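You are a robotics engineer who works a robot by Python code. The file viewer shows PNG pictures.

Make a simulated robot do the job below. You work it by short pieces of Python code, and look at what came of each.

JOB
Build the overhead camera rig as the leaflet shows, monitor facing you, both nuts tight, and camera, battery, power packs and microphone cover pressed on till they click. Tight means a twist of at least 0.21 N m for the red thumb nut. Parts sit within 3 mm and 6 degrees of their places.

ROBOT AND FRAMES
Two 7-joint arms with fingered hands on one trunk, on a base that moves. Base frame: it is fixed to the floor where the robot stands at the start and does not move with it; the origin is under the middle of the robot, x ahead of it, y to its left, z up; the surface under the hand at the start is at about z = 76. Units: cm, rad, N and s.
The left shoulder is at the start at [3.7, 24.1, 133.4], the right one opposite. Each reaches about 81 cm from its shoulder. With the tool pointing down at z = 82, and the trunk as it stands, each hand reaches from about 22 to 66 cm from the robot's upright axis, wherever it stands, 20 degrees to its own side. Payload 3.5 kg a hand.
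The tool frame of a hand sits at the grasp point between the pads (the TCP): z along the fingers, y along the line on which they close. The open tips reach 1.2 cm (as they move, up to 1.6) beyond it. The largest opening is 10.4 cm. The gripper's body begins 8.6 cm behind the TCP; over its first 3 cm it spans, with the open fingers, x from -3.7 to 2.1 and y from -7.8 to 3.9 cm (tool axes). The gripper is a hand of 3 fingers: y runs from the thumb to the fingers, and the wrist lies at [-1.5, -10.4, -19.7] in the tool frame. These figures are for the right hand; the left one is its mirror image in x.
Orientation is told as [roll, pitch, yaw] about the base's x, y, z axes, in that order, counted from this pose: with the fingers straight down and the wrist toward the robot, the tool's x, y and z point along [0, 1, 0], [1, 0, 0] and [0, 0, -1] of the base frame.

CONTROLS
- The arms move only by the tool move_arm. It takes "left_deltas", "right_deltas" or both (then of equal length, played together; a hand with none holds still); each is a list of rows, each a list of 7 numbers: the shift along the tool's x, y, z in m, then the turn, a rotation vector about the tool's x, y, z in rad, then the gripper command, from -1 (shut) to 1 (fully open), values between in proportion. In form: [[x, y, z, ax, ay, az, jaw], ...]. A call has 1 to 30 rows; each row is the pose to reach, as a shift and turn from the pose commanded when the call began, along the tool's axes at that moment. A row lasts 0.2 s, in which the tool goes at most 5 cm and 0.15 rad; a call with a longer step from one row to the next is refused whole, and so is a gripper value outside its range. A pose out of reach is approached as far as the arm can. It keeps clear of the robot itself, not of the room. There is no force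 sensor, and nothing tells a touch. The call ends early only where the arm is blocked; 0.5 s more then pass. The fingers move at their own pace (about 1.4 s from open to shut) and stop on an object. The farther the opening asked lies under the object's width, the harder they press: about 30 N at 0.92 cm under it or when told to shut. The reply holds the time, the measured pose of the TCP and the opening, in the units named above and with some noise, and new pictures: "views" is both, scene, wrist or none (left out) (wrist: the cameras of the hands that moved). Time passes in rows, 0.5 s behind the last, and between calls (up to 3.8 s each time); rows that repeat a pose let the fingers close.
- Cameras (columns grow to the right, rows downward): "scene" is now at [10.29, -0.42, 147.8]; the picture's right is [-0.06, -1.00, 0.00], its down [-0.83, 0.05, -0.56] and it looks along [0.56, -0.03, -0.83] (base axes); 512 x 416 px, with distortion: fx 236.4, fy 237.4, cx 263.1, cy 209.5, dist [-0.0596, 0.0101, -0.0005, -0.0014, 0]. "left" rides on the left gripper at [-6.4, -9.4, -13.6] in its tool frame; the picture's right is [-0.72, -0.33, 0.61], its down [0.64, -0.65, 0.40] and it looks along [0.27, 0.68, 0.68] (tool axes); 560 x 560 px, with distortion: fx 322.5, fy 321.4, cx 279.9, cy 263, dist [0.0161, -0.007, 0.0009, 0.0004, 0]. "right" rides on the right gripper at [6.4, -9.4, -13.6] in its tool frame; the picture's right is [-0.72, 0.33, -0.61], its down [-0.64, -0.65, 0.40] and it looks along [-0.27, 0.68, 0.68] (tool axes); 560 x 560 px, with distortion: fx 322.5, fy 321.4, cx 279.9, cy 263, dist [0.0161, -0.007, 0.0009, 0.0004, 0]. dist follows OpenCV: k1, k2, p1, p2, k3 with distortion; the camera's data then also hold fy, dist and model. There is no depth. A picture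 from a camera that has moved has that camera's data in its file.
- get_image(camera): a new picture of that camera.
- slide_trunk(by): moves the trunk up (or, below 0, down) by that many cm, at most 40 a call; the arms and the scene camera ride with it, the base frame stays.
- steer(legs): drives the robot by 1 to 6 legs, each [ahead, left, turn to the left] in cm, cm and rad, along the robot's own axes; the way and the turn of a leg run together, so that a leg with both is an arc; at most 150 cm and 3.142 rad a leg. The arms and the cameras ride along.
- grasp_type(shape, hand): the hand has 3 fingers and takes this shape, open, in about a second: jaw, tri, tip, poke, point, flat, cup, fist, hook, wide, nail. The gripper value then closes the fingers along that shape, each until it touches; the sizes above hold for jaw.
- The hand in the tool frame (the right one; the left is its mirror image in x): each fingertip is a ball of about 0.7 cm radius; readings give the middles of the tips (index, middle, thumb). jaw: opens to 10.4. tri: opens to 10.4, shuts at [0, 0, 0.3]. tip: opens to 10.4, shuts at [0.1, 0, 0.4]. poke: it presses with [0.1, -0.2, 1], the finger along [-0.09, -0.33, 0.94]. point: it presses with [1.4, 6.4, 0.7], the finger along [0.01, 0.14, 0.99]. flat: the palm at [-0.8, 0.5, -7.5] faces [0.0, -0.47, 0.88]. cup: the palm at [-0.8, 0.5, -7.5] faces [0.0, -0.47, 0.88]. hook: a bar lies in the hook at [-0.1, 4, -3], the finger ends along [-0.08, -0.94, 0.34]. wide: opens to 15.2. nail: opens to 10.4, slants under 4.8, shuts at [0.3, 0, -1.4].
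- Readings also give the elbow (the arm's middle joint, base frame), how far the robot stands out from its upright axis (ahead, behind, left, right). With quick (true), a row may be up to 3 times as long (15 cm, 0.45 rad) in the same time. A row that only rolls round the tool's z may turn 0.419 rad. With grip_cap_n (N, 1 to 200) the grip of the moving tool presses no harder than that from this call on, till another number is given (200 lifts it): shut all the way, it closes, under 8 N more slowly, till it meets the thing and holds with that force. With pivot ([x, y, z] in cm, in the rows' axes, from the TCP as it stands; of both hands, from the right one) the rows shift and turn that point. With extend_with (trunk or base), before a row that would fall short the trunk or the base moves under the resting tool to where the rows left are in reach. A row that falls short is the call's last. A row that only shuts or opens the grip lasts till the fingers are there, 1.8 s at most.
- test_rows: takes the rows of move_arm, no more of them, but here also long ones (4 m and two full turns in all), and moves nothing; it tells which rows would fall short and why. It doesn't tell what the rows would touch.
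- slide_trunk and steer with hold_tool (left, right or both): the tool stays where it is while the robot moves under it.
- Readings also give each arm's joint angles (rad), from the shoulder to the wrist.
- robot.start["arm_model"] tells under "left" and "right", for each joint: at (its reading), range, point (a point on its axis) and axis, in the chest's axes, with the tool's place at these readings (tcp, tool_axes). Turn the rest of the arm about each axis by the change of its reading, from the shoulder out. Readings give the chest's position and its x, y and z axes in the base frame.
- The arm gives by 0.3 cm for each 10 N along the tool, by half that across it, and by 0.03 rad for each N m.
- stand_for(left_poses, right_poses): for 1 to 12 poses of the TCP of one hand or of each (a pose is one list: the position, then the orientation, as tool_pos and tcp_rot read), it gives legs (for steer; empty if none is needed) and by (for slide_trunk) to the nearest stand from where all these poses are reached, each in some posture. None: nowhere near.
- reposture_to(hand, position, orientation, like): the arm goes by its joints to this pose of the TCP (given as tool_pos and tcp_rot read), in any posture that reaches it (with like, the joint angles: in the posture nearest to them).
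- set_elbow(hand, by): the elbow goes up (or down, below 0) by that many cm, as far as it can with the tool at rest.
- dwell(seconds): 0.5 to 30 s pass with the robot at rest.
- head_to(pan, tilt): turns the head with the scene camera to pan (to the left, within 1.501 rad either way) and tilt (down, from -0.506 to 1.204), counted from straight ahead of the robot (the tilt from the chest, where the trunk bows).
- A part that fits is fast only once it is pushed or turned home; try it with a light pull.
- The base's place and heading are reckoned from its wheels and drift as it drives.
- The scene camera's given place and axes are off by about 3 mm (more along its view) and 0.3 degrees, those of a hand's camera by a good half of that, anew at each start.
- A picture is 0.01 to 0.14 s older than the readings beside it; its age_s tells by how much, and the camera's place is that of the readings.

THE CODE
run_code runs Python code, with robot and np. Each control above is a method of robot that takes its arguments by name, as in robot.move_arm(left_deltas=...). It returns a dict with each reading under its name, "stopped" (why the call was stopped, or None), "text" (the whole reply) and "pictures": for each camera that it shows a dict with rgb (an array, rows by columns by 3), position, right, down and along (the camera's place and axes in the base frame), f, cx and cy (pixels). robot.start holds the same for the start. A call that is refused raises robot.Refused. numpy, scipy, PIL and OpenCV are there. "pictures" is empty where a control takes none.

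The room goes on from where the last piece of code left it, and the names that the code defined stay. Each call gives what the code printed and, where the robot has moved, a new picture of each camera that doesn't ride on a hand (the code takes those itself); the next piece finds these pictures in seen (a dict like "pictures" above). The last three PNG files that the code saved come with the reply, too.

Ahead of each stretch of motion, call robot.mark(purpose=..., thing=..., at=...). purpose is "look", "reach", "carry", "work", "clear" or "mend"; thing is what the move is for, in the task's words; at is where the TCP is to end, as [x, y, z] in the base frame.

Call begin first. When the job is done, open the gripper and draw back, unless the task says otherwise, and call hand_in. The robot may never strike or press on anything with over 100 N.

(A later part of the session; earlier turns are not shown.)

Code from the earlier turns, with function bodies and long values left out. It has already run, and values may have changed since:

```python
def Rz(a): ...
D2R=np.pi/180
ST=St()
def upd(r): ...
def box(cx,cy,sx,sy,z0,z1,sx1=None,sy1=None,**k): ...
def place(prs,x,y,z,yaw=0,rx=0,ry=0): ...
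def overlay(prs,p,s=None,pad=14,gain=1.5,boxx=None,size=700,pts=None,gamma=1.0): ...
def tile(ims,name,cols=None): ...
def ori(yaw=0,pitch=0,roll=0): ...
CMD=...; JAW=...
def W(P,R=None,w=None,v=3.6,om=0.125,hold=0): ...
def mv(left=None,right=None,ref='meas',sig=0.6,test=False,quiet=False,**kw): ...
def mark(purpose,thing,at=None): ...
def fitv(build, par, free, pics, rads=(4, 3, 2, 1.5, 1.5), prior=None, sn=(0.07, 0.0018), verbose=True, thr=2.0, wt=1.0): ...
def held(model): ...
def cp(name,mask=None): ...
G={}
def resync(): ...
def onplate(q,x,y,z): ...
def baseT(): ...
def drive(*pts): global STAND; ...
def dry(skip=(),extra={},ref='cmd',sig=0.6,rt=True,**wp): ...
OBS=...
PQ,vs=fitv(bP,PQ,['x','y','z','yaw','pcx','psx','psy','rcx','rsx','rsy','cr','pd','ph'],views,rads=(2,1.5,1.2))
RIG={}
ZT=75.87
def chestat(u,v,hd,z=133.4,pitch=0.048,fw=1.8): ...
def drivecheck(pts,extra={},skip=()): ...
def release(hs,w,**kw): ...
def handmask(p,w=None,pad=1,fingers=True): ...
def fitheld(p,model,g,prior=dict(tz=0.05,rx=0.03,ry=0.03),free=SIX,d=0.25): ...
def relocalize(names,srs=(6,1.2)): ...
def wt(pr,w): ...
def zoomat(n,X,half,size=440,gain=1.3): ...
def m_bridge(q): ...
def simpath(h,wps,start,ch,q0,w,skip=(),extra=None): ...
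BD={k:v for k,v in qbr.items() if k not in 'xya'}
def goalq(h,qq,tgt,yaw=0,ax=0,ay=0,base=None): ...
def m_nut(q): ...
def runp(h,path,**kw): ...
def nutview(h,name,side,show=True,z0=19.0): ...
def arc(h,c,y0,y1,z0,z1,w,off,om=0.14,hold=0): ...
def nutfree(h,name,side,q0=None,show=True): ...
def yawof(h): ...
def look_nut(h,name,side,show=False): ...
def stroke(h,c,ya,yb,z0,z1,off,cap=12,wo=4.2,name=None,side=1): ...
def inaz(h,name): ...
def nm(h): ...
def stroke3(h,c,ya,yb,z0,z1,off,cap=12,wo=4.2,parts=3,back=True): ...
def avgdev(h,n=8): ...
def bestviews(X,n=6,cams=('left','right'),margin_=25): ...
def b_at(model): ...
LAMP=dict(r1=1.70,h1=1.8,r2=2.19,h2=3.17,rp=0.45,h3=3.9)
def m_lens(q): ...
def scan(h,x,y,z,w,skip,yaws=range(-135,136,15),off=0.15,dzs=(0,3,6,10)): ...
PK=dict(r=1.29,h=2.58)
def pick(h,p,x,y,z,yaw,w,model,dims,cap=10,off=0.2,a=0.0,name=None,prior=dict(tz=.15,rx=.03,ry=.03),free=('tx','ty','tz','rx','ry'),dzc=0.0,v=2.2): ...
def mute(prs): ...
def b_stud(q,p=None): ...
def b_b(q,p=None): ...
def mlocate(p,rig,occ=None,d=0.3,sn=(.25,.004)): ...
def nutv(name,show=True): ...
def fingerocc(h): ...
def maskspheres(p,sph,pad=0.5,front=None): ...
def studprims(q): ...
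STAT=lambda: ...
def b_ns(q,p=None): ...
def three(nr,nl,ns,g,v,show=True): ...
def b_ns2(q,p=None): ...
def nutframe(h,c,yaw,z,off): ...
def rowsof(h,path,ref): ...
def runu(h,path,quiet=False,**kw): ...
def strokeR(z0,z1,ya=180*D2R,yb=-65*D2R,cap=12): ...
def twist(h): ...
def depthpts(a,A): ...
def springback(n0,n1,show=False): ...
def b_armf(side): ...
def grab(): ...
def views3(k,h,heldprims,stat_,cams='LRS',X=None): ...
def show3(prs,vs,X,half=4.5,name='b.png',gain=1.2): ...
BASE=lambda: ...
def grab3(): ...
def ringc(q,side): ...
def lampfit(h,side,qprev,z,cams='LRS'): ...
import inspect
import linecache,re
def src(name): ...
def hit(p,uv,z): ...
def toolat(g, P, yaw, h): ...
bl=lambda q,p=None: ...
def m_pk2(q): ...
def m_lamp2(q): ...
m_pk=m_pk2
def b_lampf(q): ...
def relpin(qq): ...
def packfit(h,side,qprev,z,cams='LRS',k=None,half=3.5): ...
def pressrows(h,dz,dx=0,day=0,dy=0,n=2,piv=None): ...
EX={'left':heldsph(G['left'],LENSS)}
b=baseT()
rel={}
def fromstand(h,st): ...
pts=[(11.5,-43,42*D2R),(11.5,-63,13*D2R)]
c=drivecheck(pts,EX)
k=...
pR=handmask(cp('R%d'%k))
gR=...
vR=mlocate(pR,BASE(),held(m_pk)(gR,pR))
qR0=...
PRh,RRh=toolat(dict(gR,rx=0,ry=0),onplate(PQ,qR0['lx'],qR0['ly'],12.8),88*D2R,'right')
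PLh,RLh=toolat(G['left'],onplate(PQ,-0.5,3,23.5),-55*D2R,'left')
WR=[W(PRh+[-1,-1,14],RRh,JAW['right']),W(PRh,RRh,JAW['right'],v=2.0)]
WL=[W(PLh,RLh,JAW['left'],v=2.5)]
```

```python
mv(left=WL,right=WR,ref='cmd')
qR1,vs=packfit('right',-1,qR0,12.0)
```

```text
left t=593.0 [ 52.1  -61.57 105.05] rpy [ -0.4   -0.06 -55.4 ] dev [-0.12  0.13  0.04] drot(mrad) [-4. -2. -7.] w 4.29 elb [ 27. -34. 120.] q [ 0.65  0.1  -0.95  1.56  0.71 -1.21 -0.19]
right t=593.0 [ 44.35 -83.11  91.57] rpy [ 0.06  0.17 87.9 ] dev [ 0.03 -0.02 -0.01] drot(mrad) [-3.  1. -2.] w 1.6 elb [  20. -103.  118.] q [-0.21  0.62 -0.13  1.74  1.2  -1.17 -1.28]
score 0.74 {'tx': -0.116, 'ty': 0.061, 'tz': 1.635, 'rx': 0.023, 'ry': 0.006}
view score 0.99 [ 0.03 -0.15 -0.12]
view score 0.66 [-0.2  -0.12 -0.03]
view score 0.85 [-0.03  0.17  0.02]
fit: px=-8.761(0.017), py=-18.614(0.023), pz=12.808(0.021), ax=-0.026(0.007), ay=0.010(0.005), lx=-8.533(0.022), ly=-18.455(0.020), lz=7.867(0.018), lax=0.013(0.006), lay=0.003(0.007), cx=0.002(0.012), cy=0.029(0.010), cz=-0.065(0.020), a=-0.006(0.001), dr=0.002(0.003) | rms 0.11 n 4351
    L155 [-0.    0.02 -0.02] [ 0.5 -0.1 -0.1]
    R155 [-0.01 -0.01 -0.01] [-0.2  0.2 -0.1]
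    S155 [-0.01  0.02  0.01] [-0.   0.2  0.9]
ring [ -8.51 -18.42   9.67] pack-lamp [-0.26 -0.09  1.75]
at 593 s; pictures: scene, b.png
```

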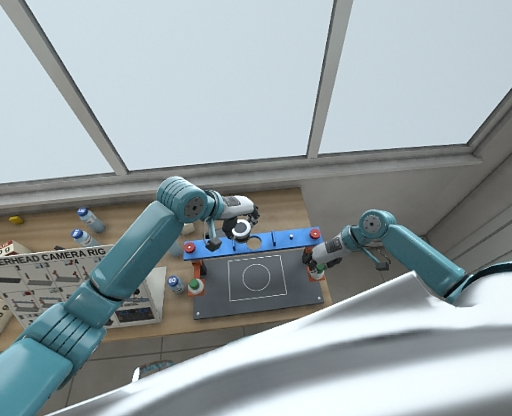

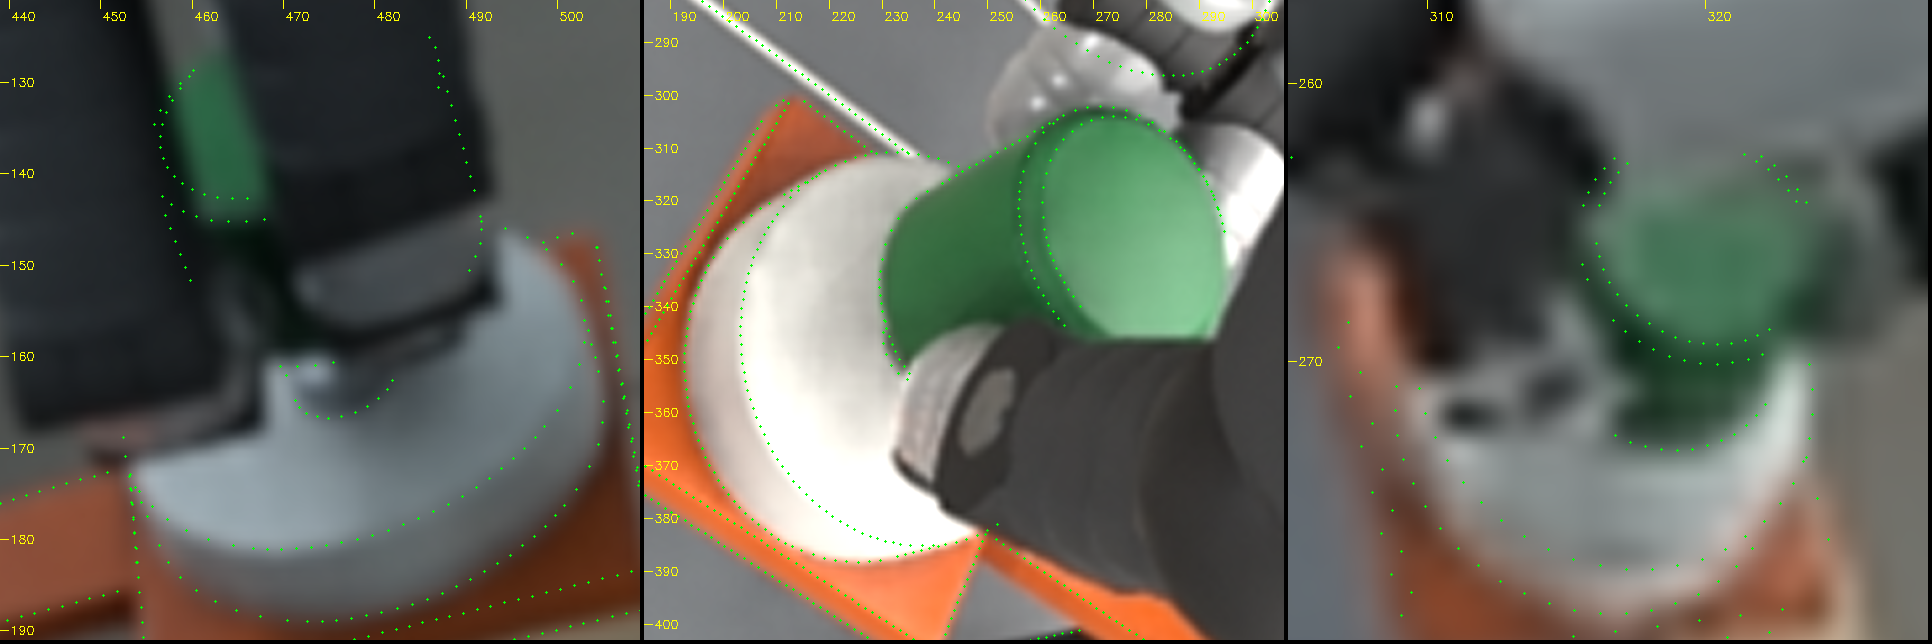

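```python
w=JAW['right']; top=qR1['lz']+LAMP['h2']; tx,ty=qR1['lx']+0.005,qR1['ly']-0.035
q_=dict(qR1,ax=-0.02,ay=0.008)
P1,R1=goalq('right',q_,[tx,ty,top+1.15],yaw=qR1['az']); P2,_=goalq('right',q_,[tx,ty,top+0.3],yaw=qR1['az'])
runp('right',[(P1+[0,0,0.25],R1,w),(P1,R1,w),(P1,R1,w),(P1*0.6+P2*0.4,R1,w),(P1*0.3+P2*0.7,R1,w),(P2,R1,w)])
qR2,vs=packfit('right',-1,dict(qR1,dr=-0.015,lz=7.72),11.5)
```

```text
right t=594.6 [ 44.4  -82.81  90.28] rpy [-0.34 -1.09 88.01] dev [-0.14  0.18  0.15] drot(mrad) [-1.  1.  0.] w 1.6 elb [  20. -103.  118.] q [-0.2   0.6  -0.13  1.67  1.22 -1.14 -1.35]
score 0.78 {'tx': -0.113, 'ty': 0.078, 'tz': 1.626, 'rx': 0.02, 'ry': 0.009}
view score 0.98 [ 0.21 -0.19 -0.07]
view score 0.69 [-0.14 -0.26 -0.14]
view score 0.85 [ 0.14 -0.04  0.17]
fit: px=-8.522(0.017), py=-18.468(0.021), pz=11.513(0.020), ax=0.001(0.007), ay=0.006(0.005), lx=-8.439(0.023), ly=-18.463(0.020), lz=7.692(0.020), lax=0.013(0.006), lay=-0.003(0.007), cx=0.006(0.012), cy=0.019(0.011), cz=-0.049(0.019), a=0.003(0.001), dr=-0.022(0.003) | rms 0.11 n 4271
    L156 [-0.01  0.04 -0.03] [ 1.1 -0.1 -0.3]
    R156 [0.01 0.01 0.01] [ 0.3 -0.1 -0.1]
    S156 [-0.02  0.01  0.02] [-0.2  0.2  0.6]
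ring [ -8.52 -18.51   9.48] pack-lamp [0.01 0.04 0.63]
at 595 s; pictures: scene, b.png
```

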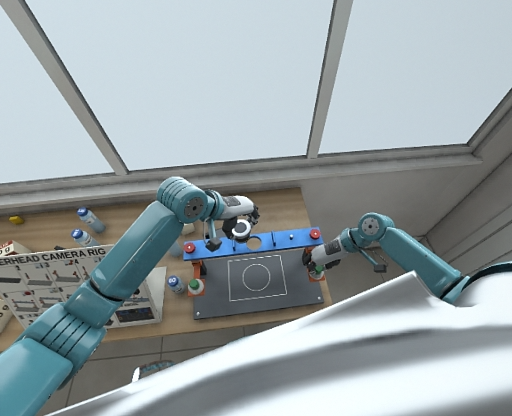

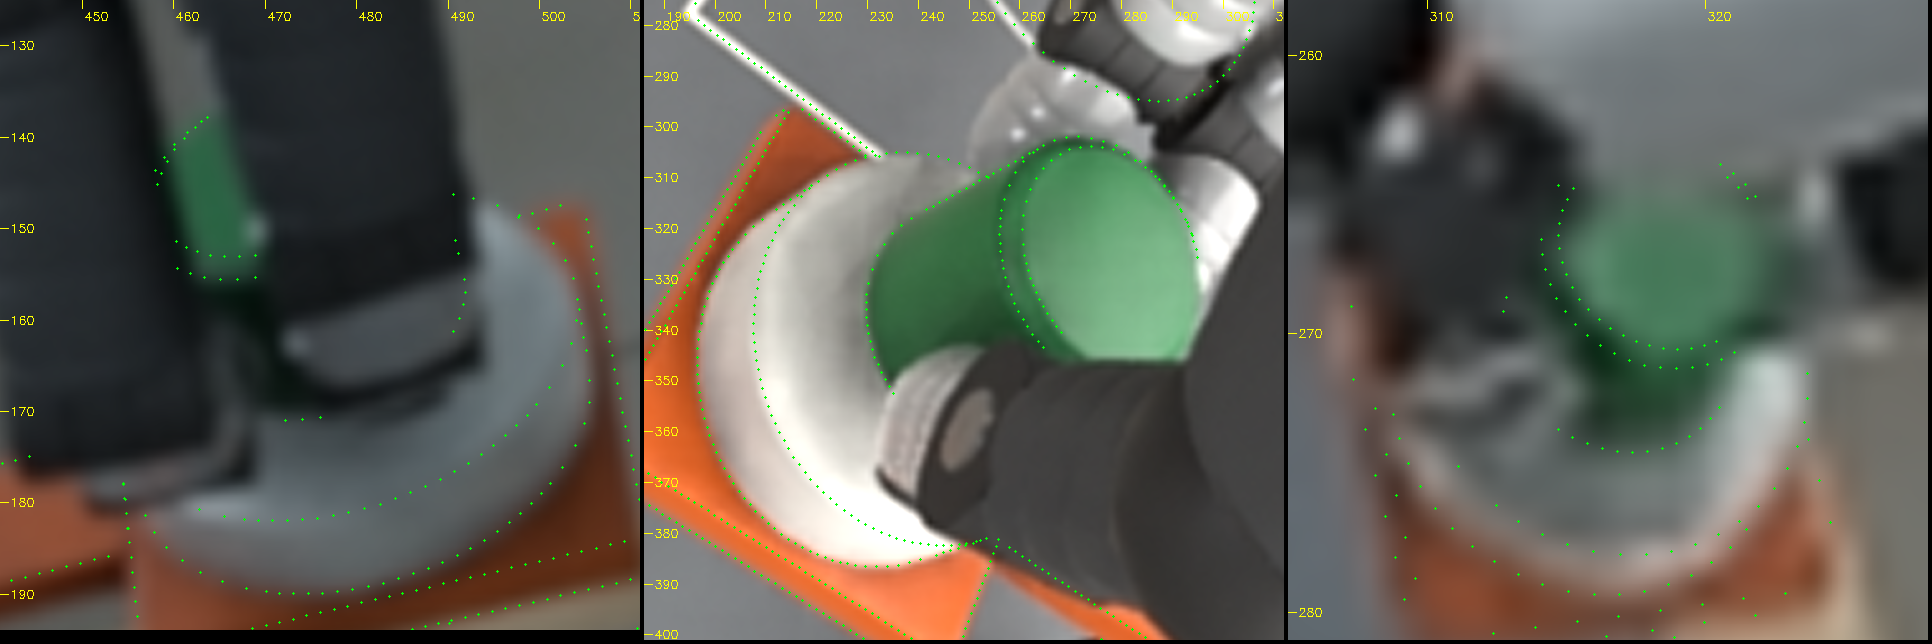

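```python
mark('work','green power pack',CMD['right'][0]+[0,0,-1.65])
runp('right',pressrows('right',-1.65,dx=-0.08,day=-0.075,dy=-0.03,n=7))
qR3,vs=packfit('right',-1,dict(qR2,dr=-0.075,lz=7.3),10.8)
```

```text
right t=596.4 [ 44.27 -82.86  89.27] rpy [-4.7  -1.43 88.07] dev [-0.07  0.17  0.79] drot(mrad) [ 2.  0. -0.] w 1.63 elb [  19. -103.  118.] q [-0.24  0.59 -0.13  1.68  1.21 -1.06 -1.43]
score 0.72 {'tx': -0.048, 'ty': 0.079, 'tz': 1.57, 'rx': 0.019, 'ry': 0.031}
view score 0.98 [ 0.7  -0.21  0.09]
view score 0.65 [ 0.21 -0.32 -0.06]
view score 0.81 [ 0.32 -0.06  0.37]
fit: px=-8.530(0.020), py=-18.391(0.026), pz=10.666(0.026), ax=0.007(0.007), ay=-0.037(0.006), lx=-8.303(0.023), ly=-18.389(0.021), lz=7.488(0.019), lax=0.008(0.006), lay=-0.008(0.007), cx=0.072(0.013), cy=0.002(0.011), cz=-0.080(0.019), a=0.008(0.001), dr=-0.069(0.003) | rms 0.12 n 4280
    L157 [-0.02  0.04  0.01] [ 0.7  0.8 -0.5]
    R157 [0.04 0.02 0.  ] [ 0.7 -1.1  0.9]
    S157 [-0.01 -0.06 -0.01] [-0.7  0.  -0.3]
ring [ -8.47 -18.57   9.05] pack-lamp [ 0.02  0.02 -0.  ]
at 596 s; pictures: scene, b.png
```

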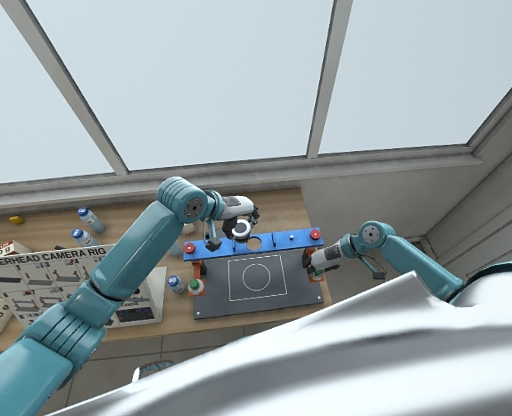

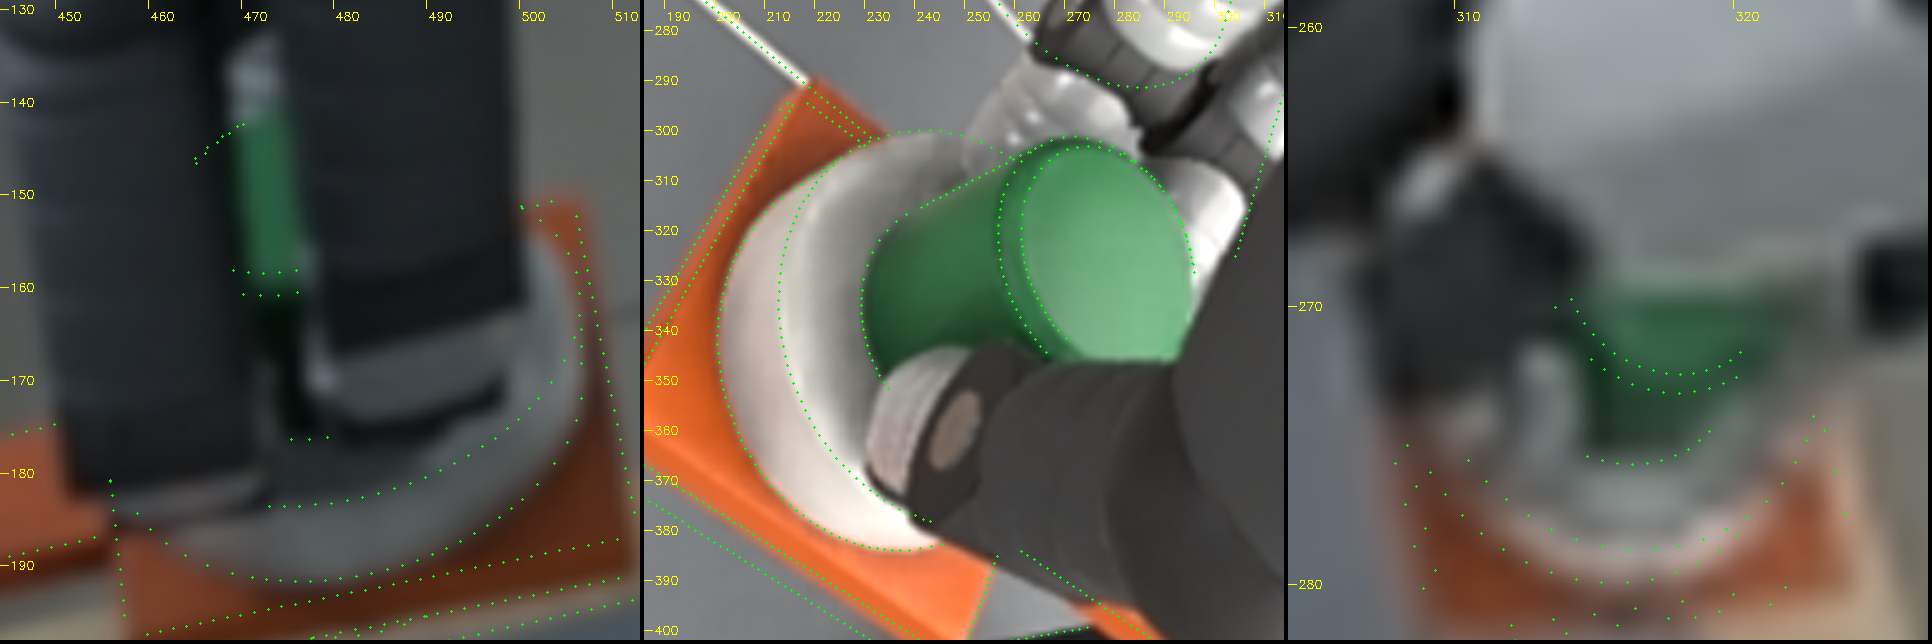

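```python
runp('right',pressrows('right',1.3,dx=0.08,day=0.075,n=4)+pressrows('right',1.7,dx=0.08,day=0.075,n=1))
qR4,vs=packfit('right',-1,dict(qR3,dr=0.0,lz=8.2,lx=-8.5,ly=-18.5,a=0),11.3)
```

```text
right t=597.7 [ 44.55 -83.05  90.21] rpy [-0.23 -1.03 87.67] dev [ 0.01 -0.02  0.03] drot(mrad) [-2.  3. -6.] w 1.53 elb [  20. -103.  118.] q [-0.2   0.61 -0.14  1.67  1.23 -1.14 -1.35]
score 0.72 {'tx': -0.085, 'ty': 0.041, 'tz': 1.594, 'rx': 0.018, 'ry': 0.02}
view score 0.98 [ 0.04 -0.19  0.06]
view score 0.68 [-0.23 -0.16 -0.09]
view score 0.85 [-0.2  -0.01 -0.07]
fit: px=-8.628(0.022), py=-18.673(0.036), pz=11.581(0.037), ax=-0.005(0.008), ay=0.003(0.006), lx=-8.519(0.023), ly=-18.479(0.022), lz=8.141(0.019), lax=0.016(0.006), lay=-0.008(0.007), cx=-0.011(0.012), cy=0.025(0.010), cz=-0.044(0.018), a=0.001(0.001), dr=0.002(0.002) | rms 0.12 n 4287
    L158 [-0.    0.02 -0.02] [ 0.7 -0.2 -0.1]
    R158 [-0.01 -0.   -0.  ] [-0.1  0.4 -0.3]
    S158 [-0.    0.   -0.02] [-0.1  0.4  0.8]
ring [ -8.52 -18.49   9.69] pack-lamp [-0.09 -0.14  0.25]
at 598 s; pictures: scene, b.png
```

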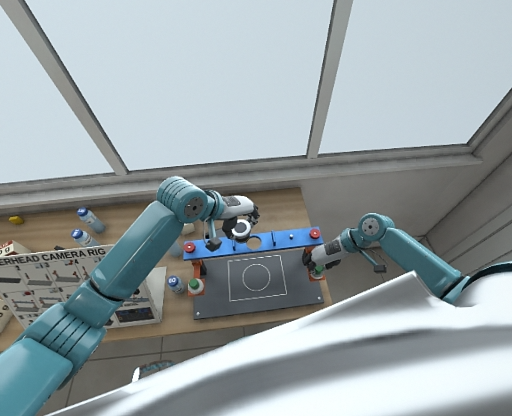

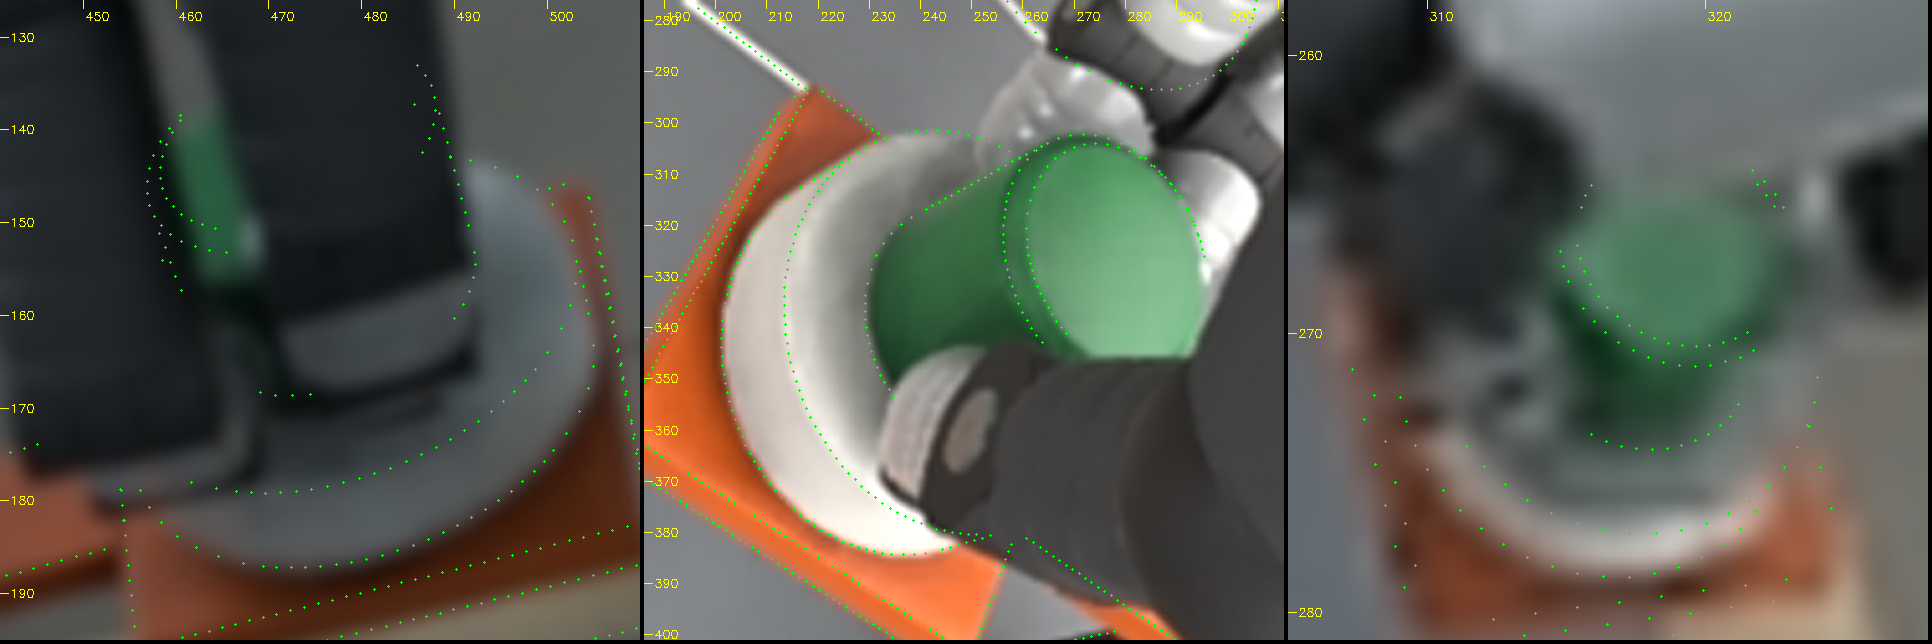

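```python
runp('right',pressrows('right',-0.42,n=2))
mark('clear','green power pack',CMD['right'][0]+[0,-4,15])
release(['right'],4.0)
RIG['packR']=OBS['packR']=place(m_pk(PK),*onplate(PQ,-8.5,-18.5,11.06)); EX.pop('right',None)
Xc=np.array([65.7,-51.6,ZT+2]); bv=bestviews(Xc,16); print(bv)
tile([zoomat(n,Xc,8,size=480,gain=1.6) for n in bv[:12]],'a.png',cols=4)
```

```text
right t=598.4 [ 44.51 -83.03  89.85] rpy [-0.23 -1.15 87.67] dev [-0.03  0.    0.09] drot(mrad) [-0.  3. -6.] w 1.53 elb [  20. -102.  118.] q [-0.19  0.6  -0.14  1.66  1.23 -1.13 -1.36]
right t=599.8 [ 44.51 -83.04  89.82] rpy [-0.23 -1.15 87.67] dev [-0.03 -0.01  0.06] drot(mrad) [-0.  3. -6.] w 3.79 elb [  20. -103.  118.] q [-0.19  0.6  -0.14  1.66  1.23 -1.13 -1.36]
['R23', 'L15', 'L14', 'R22', 'L12', 'R21', 'L76a', 'L84', 'L88', 'L77a', 'L75a', 'L78a', 'L71', 'L72', 'L80', 'L52']
at 600 s; pictures: scene, a.png
```

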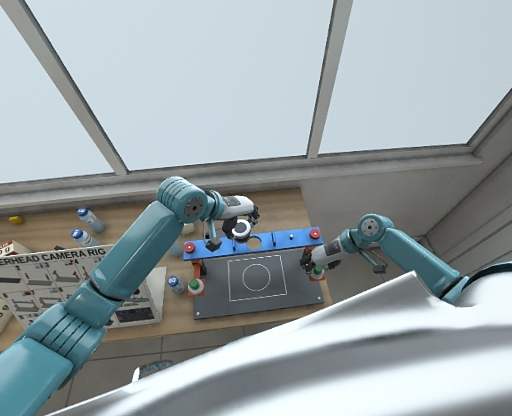

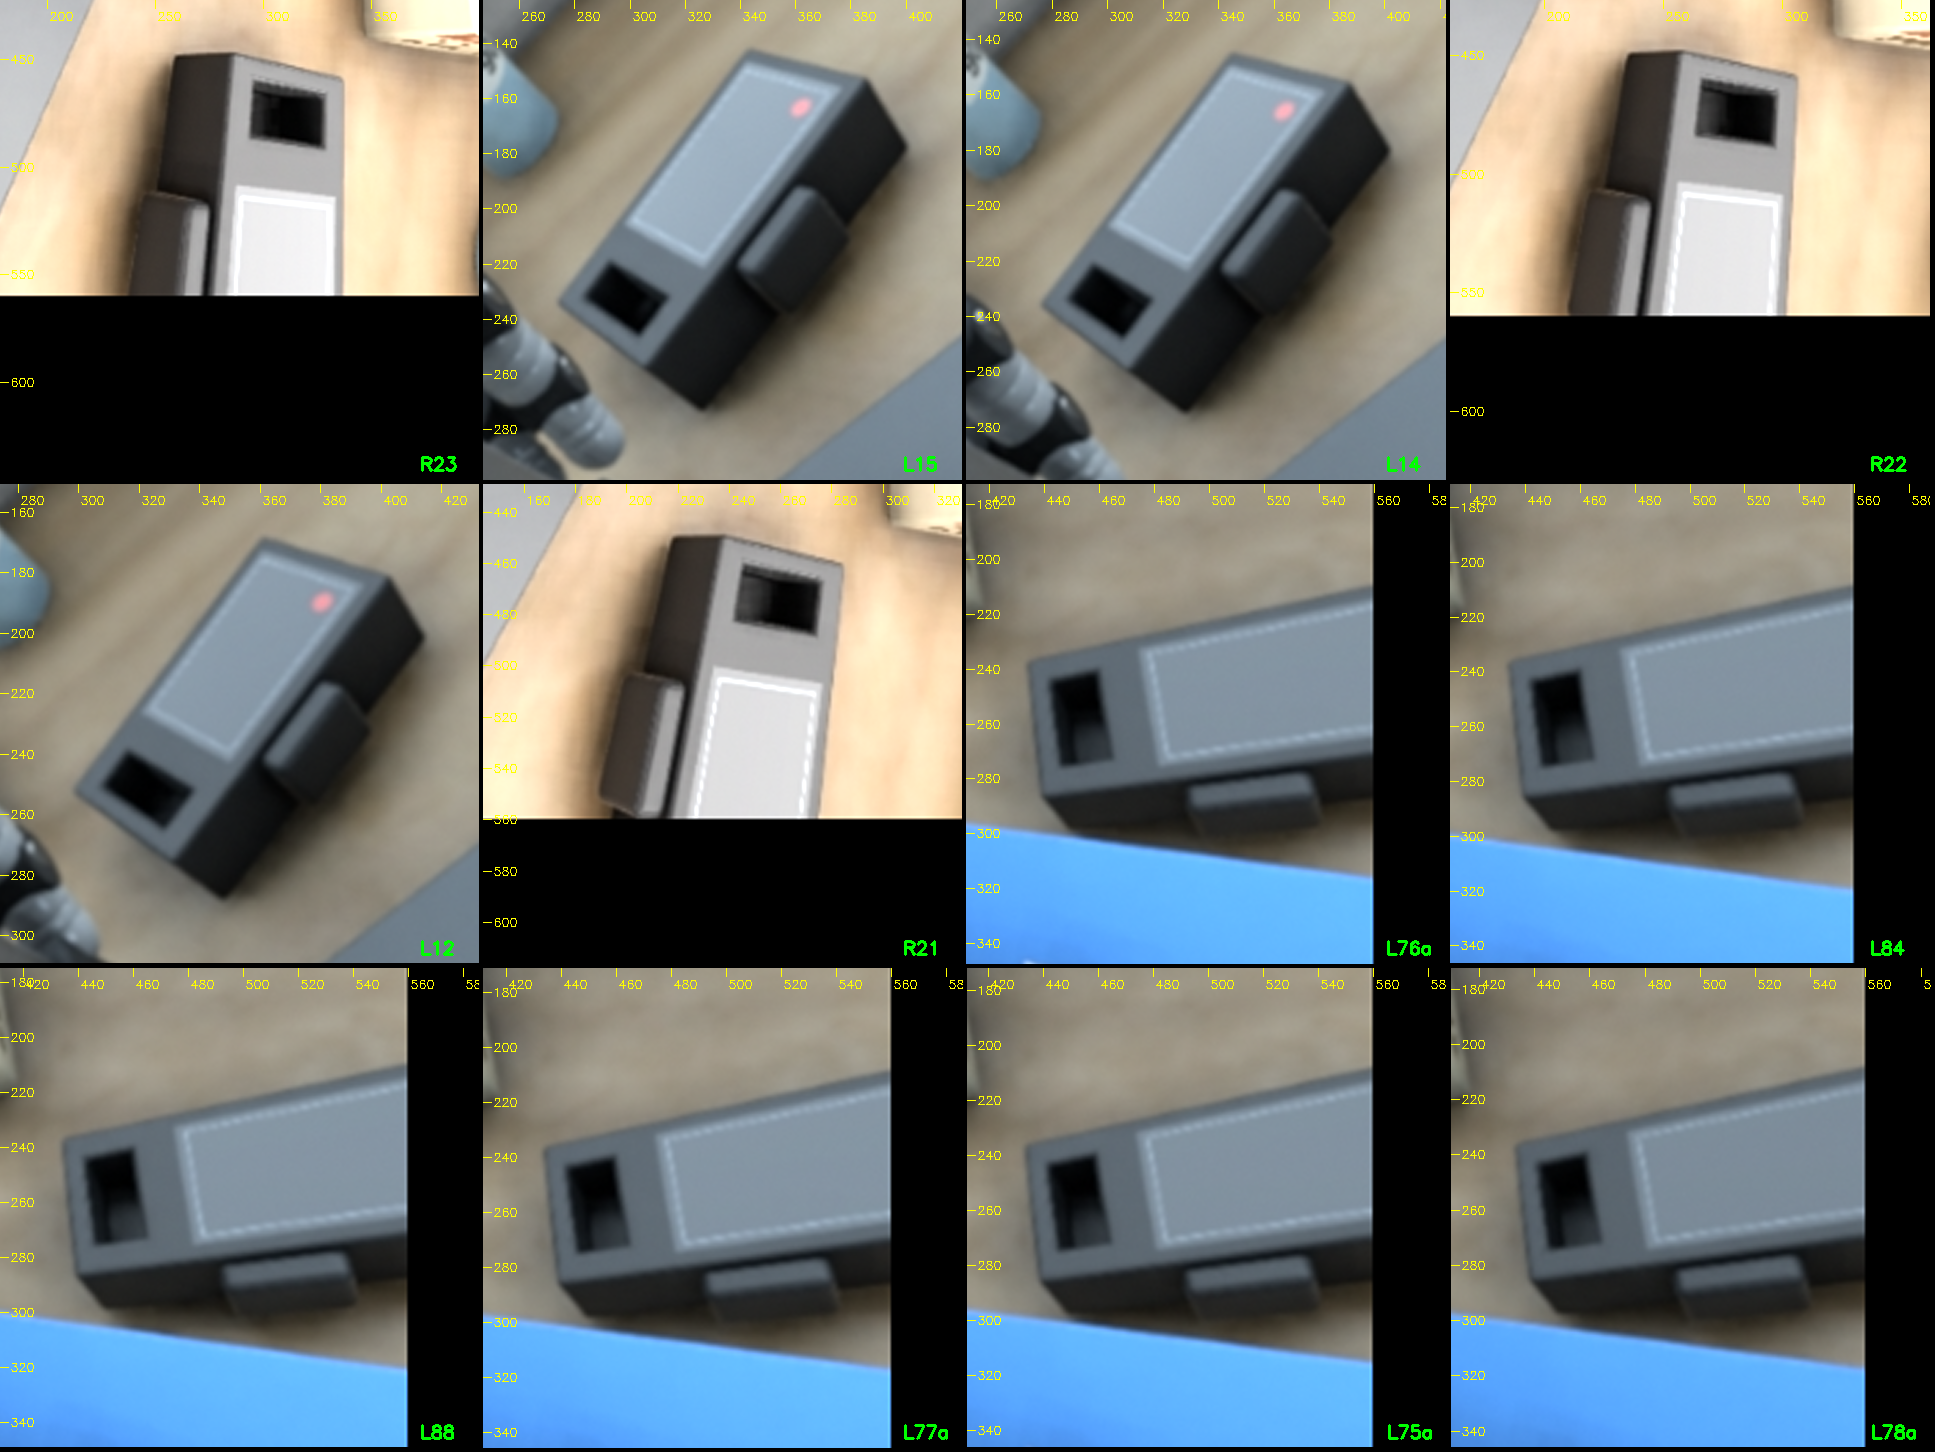

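```python
import glob
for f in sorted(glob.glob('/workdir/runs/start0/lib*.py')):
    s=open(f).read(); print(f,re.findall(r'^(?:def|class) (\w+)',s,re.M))
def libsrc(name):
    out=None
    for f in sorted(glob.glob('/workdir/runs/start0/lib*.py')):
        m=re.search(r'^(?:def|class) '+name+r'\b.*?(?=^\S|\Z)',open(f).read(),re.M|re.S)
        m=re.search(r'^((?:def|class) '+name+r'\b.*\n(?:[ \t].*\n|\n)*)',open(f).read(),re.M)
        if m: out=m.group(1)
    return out
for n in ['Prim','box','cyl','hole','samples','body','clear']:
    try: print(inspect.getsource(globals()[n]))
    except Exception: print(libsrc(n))
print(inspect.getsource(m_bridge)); print(BD)
```

```text
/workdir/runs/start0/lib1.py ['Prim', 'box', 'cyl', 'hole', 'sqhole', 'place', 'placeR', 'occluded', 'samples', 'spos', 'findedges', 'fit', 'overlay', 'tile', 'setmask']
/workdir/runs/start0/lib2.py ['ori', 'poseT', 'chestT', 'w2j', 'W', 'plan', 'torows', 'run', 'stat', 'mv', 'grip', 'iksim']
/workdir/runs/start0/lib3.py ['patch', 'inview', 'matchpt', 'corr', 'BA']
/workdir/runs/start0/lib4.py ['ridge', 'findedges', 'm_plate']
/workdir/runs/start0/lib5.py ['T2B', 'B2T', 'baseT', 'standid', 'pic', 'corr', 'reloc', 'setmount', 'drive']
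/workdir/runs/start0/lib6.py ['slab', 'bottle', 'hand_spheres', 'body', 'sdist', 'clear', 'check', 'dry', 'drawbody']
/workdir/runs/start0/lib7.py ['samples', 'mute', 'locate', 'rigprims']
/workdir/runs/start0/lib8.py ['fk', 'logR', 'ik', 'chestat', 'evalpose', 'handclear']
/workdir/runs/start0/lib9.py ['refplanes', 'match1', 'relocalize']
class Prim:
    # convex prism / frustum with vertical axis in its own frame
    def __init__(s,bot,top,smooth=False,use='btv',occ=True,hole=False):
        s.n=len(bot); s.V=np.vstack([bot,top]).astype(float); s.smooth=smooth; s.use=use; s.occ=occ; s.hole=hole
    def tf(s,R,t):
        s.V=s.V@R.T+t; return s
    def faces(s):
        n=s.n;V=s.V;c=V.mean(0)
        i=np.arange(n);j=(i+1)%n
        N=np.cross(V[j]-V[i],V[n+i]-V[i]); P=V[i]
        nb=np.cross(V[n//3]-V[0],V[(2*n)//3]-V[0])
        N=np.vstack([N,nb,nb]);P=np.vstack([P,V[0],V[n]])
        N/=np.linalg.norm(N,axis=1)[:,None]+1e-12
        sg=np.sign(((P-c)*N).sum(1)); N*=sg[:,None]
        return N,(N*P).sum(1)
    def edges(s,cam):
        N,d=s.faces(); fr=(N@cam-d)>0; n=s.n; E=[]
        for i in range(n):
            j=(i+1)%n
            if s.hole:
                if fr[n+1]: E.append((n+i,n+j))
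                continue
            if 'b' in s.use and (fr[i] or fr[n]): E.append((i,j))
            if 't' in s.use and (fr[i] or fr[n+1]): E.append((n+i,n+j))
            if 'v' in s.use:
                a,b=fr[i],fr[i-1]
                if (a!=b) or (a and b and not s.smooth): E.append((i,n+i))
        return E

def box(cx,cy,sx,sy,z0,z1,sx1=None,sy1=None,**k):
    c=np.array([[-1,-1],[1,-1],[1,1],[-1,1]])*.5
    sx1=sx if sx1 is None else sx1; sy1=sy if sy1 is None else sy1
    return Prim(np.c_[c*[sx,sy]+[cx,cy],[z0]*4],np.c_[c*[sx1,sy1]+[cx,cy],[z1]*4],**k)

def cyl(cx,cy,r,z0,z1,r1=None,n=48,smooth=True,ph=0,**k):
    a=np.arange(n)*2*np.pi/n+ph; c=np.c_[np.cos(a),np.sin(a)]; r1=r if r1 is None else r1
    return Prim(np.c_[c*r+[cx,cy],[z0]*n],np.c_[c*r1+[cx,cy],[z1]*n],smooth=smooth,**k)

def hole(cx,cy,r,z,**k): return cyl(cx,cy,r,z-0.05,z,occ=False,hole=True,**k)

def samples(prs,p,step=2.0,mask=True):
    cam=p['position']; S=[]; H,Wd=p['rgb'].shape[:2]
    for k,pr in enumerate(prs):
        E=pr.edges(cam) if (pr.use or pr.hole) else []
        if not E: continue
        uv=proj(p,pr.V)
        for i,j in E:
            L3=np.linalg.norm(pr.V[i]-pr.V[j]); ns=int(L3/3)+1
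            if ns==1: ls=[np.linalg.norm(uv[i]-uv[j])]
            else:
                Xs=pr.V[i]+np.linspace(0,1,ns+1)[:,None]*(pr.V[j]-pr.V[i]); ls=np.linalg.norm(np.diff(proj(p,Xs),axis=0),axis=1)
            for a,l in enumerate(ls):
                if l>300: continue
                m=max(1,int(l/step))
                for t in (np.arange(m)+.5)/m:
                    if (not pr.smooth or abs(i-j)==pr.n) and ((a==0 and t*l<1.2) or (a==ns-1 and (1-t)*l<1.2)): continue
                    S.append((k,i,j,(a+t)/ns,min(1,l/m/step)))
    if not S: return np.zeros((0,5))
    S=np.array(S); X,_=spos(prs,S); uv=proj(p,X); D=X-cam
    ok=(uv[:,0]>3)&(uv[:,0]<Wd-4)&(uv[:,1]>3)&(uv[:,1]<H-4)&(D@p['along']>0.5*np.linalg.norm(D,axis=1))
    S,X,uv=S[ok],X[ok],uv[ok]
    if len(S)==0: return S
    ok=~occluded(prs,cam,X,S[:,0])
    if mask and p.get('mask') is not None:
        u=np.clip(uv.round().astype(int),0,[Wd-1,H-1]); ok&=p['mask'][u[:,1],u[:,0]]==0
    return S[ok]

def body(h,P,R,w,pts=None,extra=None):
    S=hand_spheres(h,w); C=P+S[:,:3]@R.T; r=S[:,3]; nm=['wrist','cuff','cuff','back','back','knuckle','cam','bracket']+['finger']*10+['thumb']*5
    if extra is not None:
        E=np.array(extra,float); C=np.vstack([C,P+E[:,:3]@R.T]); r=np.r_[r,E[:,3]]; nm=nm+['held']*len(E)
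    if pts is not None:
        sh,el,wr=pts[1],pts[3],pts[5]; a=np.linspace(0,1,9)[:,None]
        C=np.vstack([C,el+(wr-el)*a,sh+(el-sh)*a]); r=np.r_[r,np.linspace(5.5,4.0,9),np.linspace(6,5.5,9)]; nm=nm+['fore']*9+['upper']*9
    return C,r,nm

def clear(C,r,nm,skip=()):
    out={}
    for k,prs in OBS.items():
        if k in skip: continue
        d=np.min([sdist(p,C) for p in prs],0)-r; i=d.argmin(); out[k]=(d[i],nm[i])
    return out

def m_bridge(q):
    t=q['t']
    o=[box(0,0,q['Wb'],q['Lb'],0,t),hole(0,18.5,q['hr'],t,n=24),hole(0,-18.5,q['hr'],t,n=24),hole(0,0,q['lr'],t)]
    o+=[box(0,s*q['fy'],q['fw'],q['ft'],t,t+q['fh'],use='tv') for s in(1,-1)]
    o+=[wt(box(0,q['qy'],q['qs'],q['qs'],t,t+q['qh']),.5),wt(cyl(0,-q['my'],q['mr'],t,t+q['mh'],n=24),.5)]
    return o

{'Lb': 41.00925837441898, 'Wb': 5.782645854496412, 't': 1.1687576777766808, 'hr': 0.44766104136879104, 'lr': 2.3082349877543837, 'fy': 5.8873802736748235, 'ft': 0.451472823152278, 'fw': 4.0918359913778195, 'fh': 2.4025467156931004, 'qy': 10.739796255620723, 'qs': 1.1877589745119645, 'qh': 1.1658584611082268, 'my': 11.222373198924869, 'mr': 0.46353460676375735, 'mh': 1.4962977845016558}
at 600 s; pictures: none, as the robot has not moved
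```

```python
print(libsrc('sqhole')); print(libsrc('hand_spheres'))
def rect(cx,cy,sx,sy,z,**k): return box(cx,cy,sx,sy,z-0.05,z,occ=False,hole=True,**k)
# camera frame = its final attitude: bump toward +x, slot toward -y
def m_cam(q):
    return [box(0,0,q['W'],q['L'],0,q['H']),rect(q['sx'],q['sy'],q['sl'],q['sw'],q['H']),
            wt(box(q['W']/2+q['bt']/2,q['by'],q['bt'],q['bl'],q['b0'],q['b1']),.3)]
CAMD=dict(W=4.3,L=11.0,H=3.6,sx=0,sy=-4.1,sl=2.8,sw=1.5,bt=0.9,by=0,bl=3.8,b0=0.5,b1=3.0)
p=cp('L15')
top=np.array([hit(p,uv,ZT+3.6) for uv in [(274,234),(342,142),(384,153),(306,258)]]); print(top,np.linalg.norm(np.diff(np.r_[top,top[:1]],axis=0),axis=1))
c=top.mean(0); e=(top[1]+top[2]-top[0]-top[3]); a=np.arctan2(e[1],e[0])-np.pi/2
print(c,a)
vv=[handmask(cp(n)) for n in ['L15','L12','R21','R23']]
qc=dict(CAMD,x=c[0],y=c[1],a=a)
qc,vv=fitv(b_at(m_cam),qc,['x','y','a','W','L','H'],vv,sn=(.15,.001),rads=(8,6,4,3,2))
qc,vv=fitv(b_at(m_cam),qc,['x','y','a','W','L','H','sx','sy','sl','sw','bt','by','bl','b0','b1'],vv,sn=(.1,.001),rads=(4,3,2,1.5,1.2))
tile([overlay(b_at(m_cam)(qc),v,size=900,pad=8,gain=1.8) for v in vv],'a.png',cols=2)
```

```text
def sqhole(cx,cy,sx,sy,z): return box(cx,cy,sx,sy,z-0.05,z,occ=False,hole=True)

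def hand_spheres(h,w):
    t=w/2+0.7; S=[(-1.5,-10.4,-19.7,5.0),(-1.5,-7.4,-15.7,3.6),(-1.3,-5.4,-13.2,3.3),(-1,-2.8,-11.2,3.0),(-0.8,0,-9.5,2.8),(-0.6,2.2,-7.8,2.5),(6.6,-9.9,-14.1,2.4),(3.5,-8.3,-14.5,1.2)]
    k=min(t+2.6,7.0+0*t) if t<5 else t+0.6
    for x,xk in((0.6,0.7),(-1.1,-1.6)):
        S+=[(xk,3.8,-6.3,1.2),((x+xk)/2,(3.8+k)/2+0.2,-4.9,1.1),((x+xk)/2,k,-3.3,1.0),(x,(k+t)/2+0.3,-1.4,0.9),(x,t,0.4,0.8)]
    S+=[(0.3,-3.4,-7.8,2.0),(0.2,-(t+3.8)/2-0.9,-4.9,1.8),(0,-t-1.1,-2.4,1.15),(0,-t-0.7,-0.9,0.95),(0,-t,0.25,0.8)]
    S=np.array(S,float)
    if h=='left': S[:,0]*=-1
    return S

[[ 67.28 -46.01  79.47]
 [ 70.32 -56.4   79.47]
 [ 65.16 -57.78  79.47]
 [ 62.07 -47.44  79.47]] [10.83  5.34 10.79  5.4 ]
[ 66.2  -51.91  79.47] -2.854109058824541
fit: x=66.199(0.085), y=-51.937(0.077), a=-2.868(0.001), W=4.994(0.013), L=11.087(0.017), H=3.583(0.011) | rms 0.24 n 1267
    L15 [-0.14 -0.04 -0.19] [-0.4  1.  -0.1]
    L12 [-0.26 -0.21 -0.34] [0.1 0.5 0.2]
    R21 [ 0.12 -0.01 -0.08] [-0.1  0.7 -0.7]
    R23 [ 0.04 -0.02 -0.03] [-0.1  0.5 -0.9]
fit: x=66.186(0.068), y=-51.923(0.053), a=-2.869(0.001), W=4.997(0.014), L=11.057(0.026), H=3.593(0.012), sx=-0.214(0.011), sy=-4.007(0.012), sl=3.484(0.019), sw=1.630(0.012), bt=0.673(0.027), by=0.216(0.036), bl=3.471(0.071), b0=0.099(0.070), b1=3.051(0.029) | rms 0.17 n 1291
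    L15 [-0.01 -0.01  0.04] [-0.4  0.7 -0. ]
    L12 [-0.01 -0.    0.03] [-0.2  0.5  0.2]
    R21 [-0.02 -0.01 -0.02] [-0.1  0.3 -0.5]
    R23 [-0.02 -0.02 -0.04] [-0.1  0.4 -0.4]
at 600 s; pictures: a.png
```

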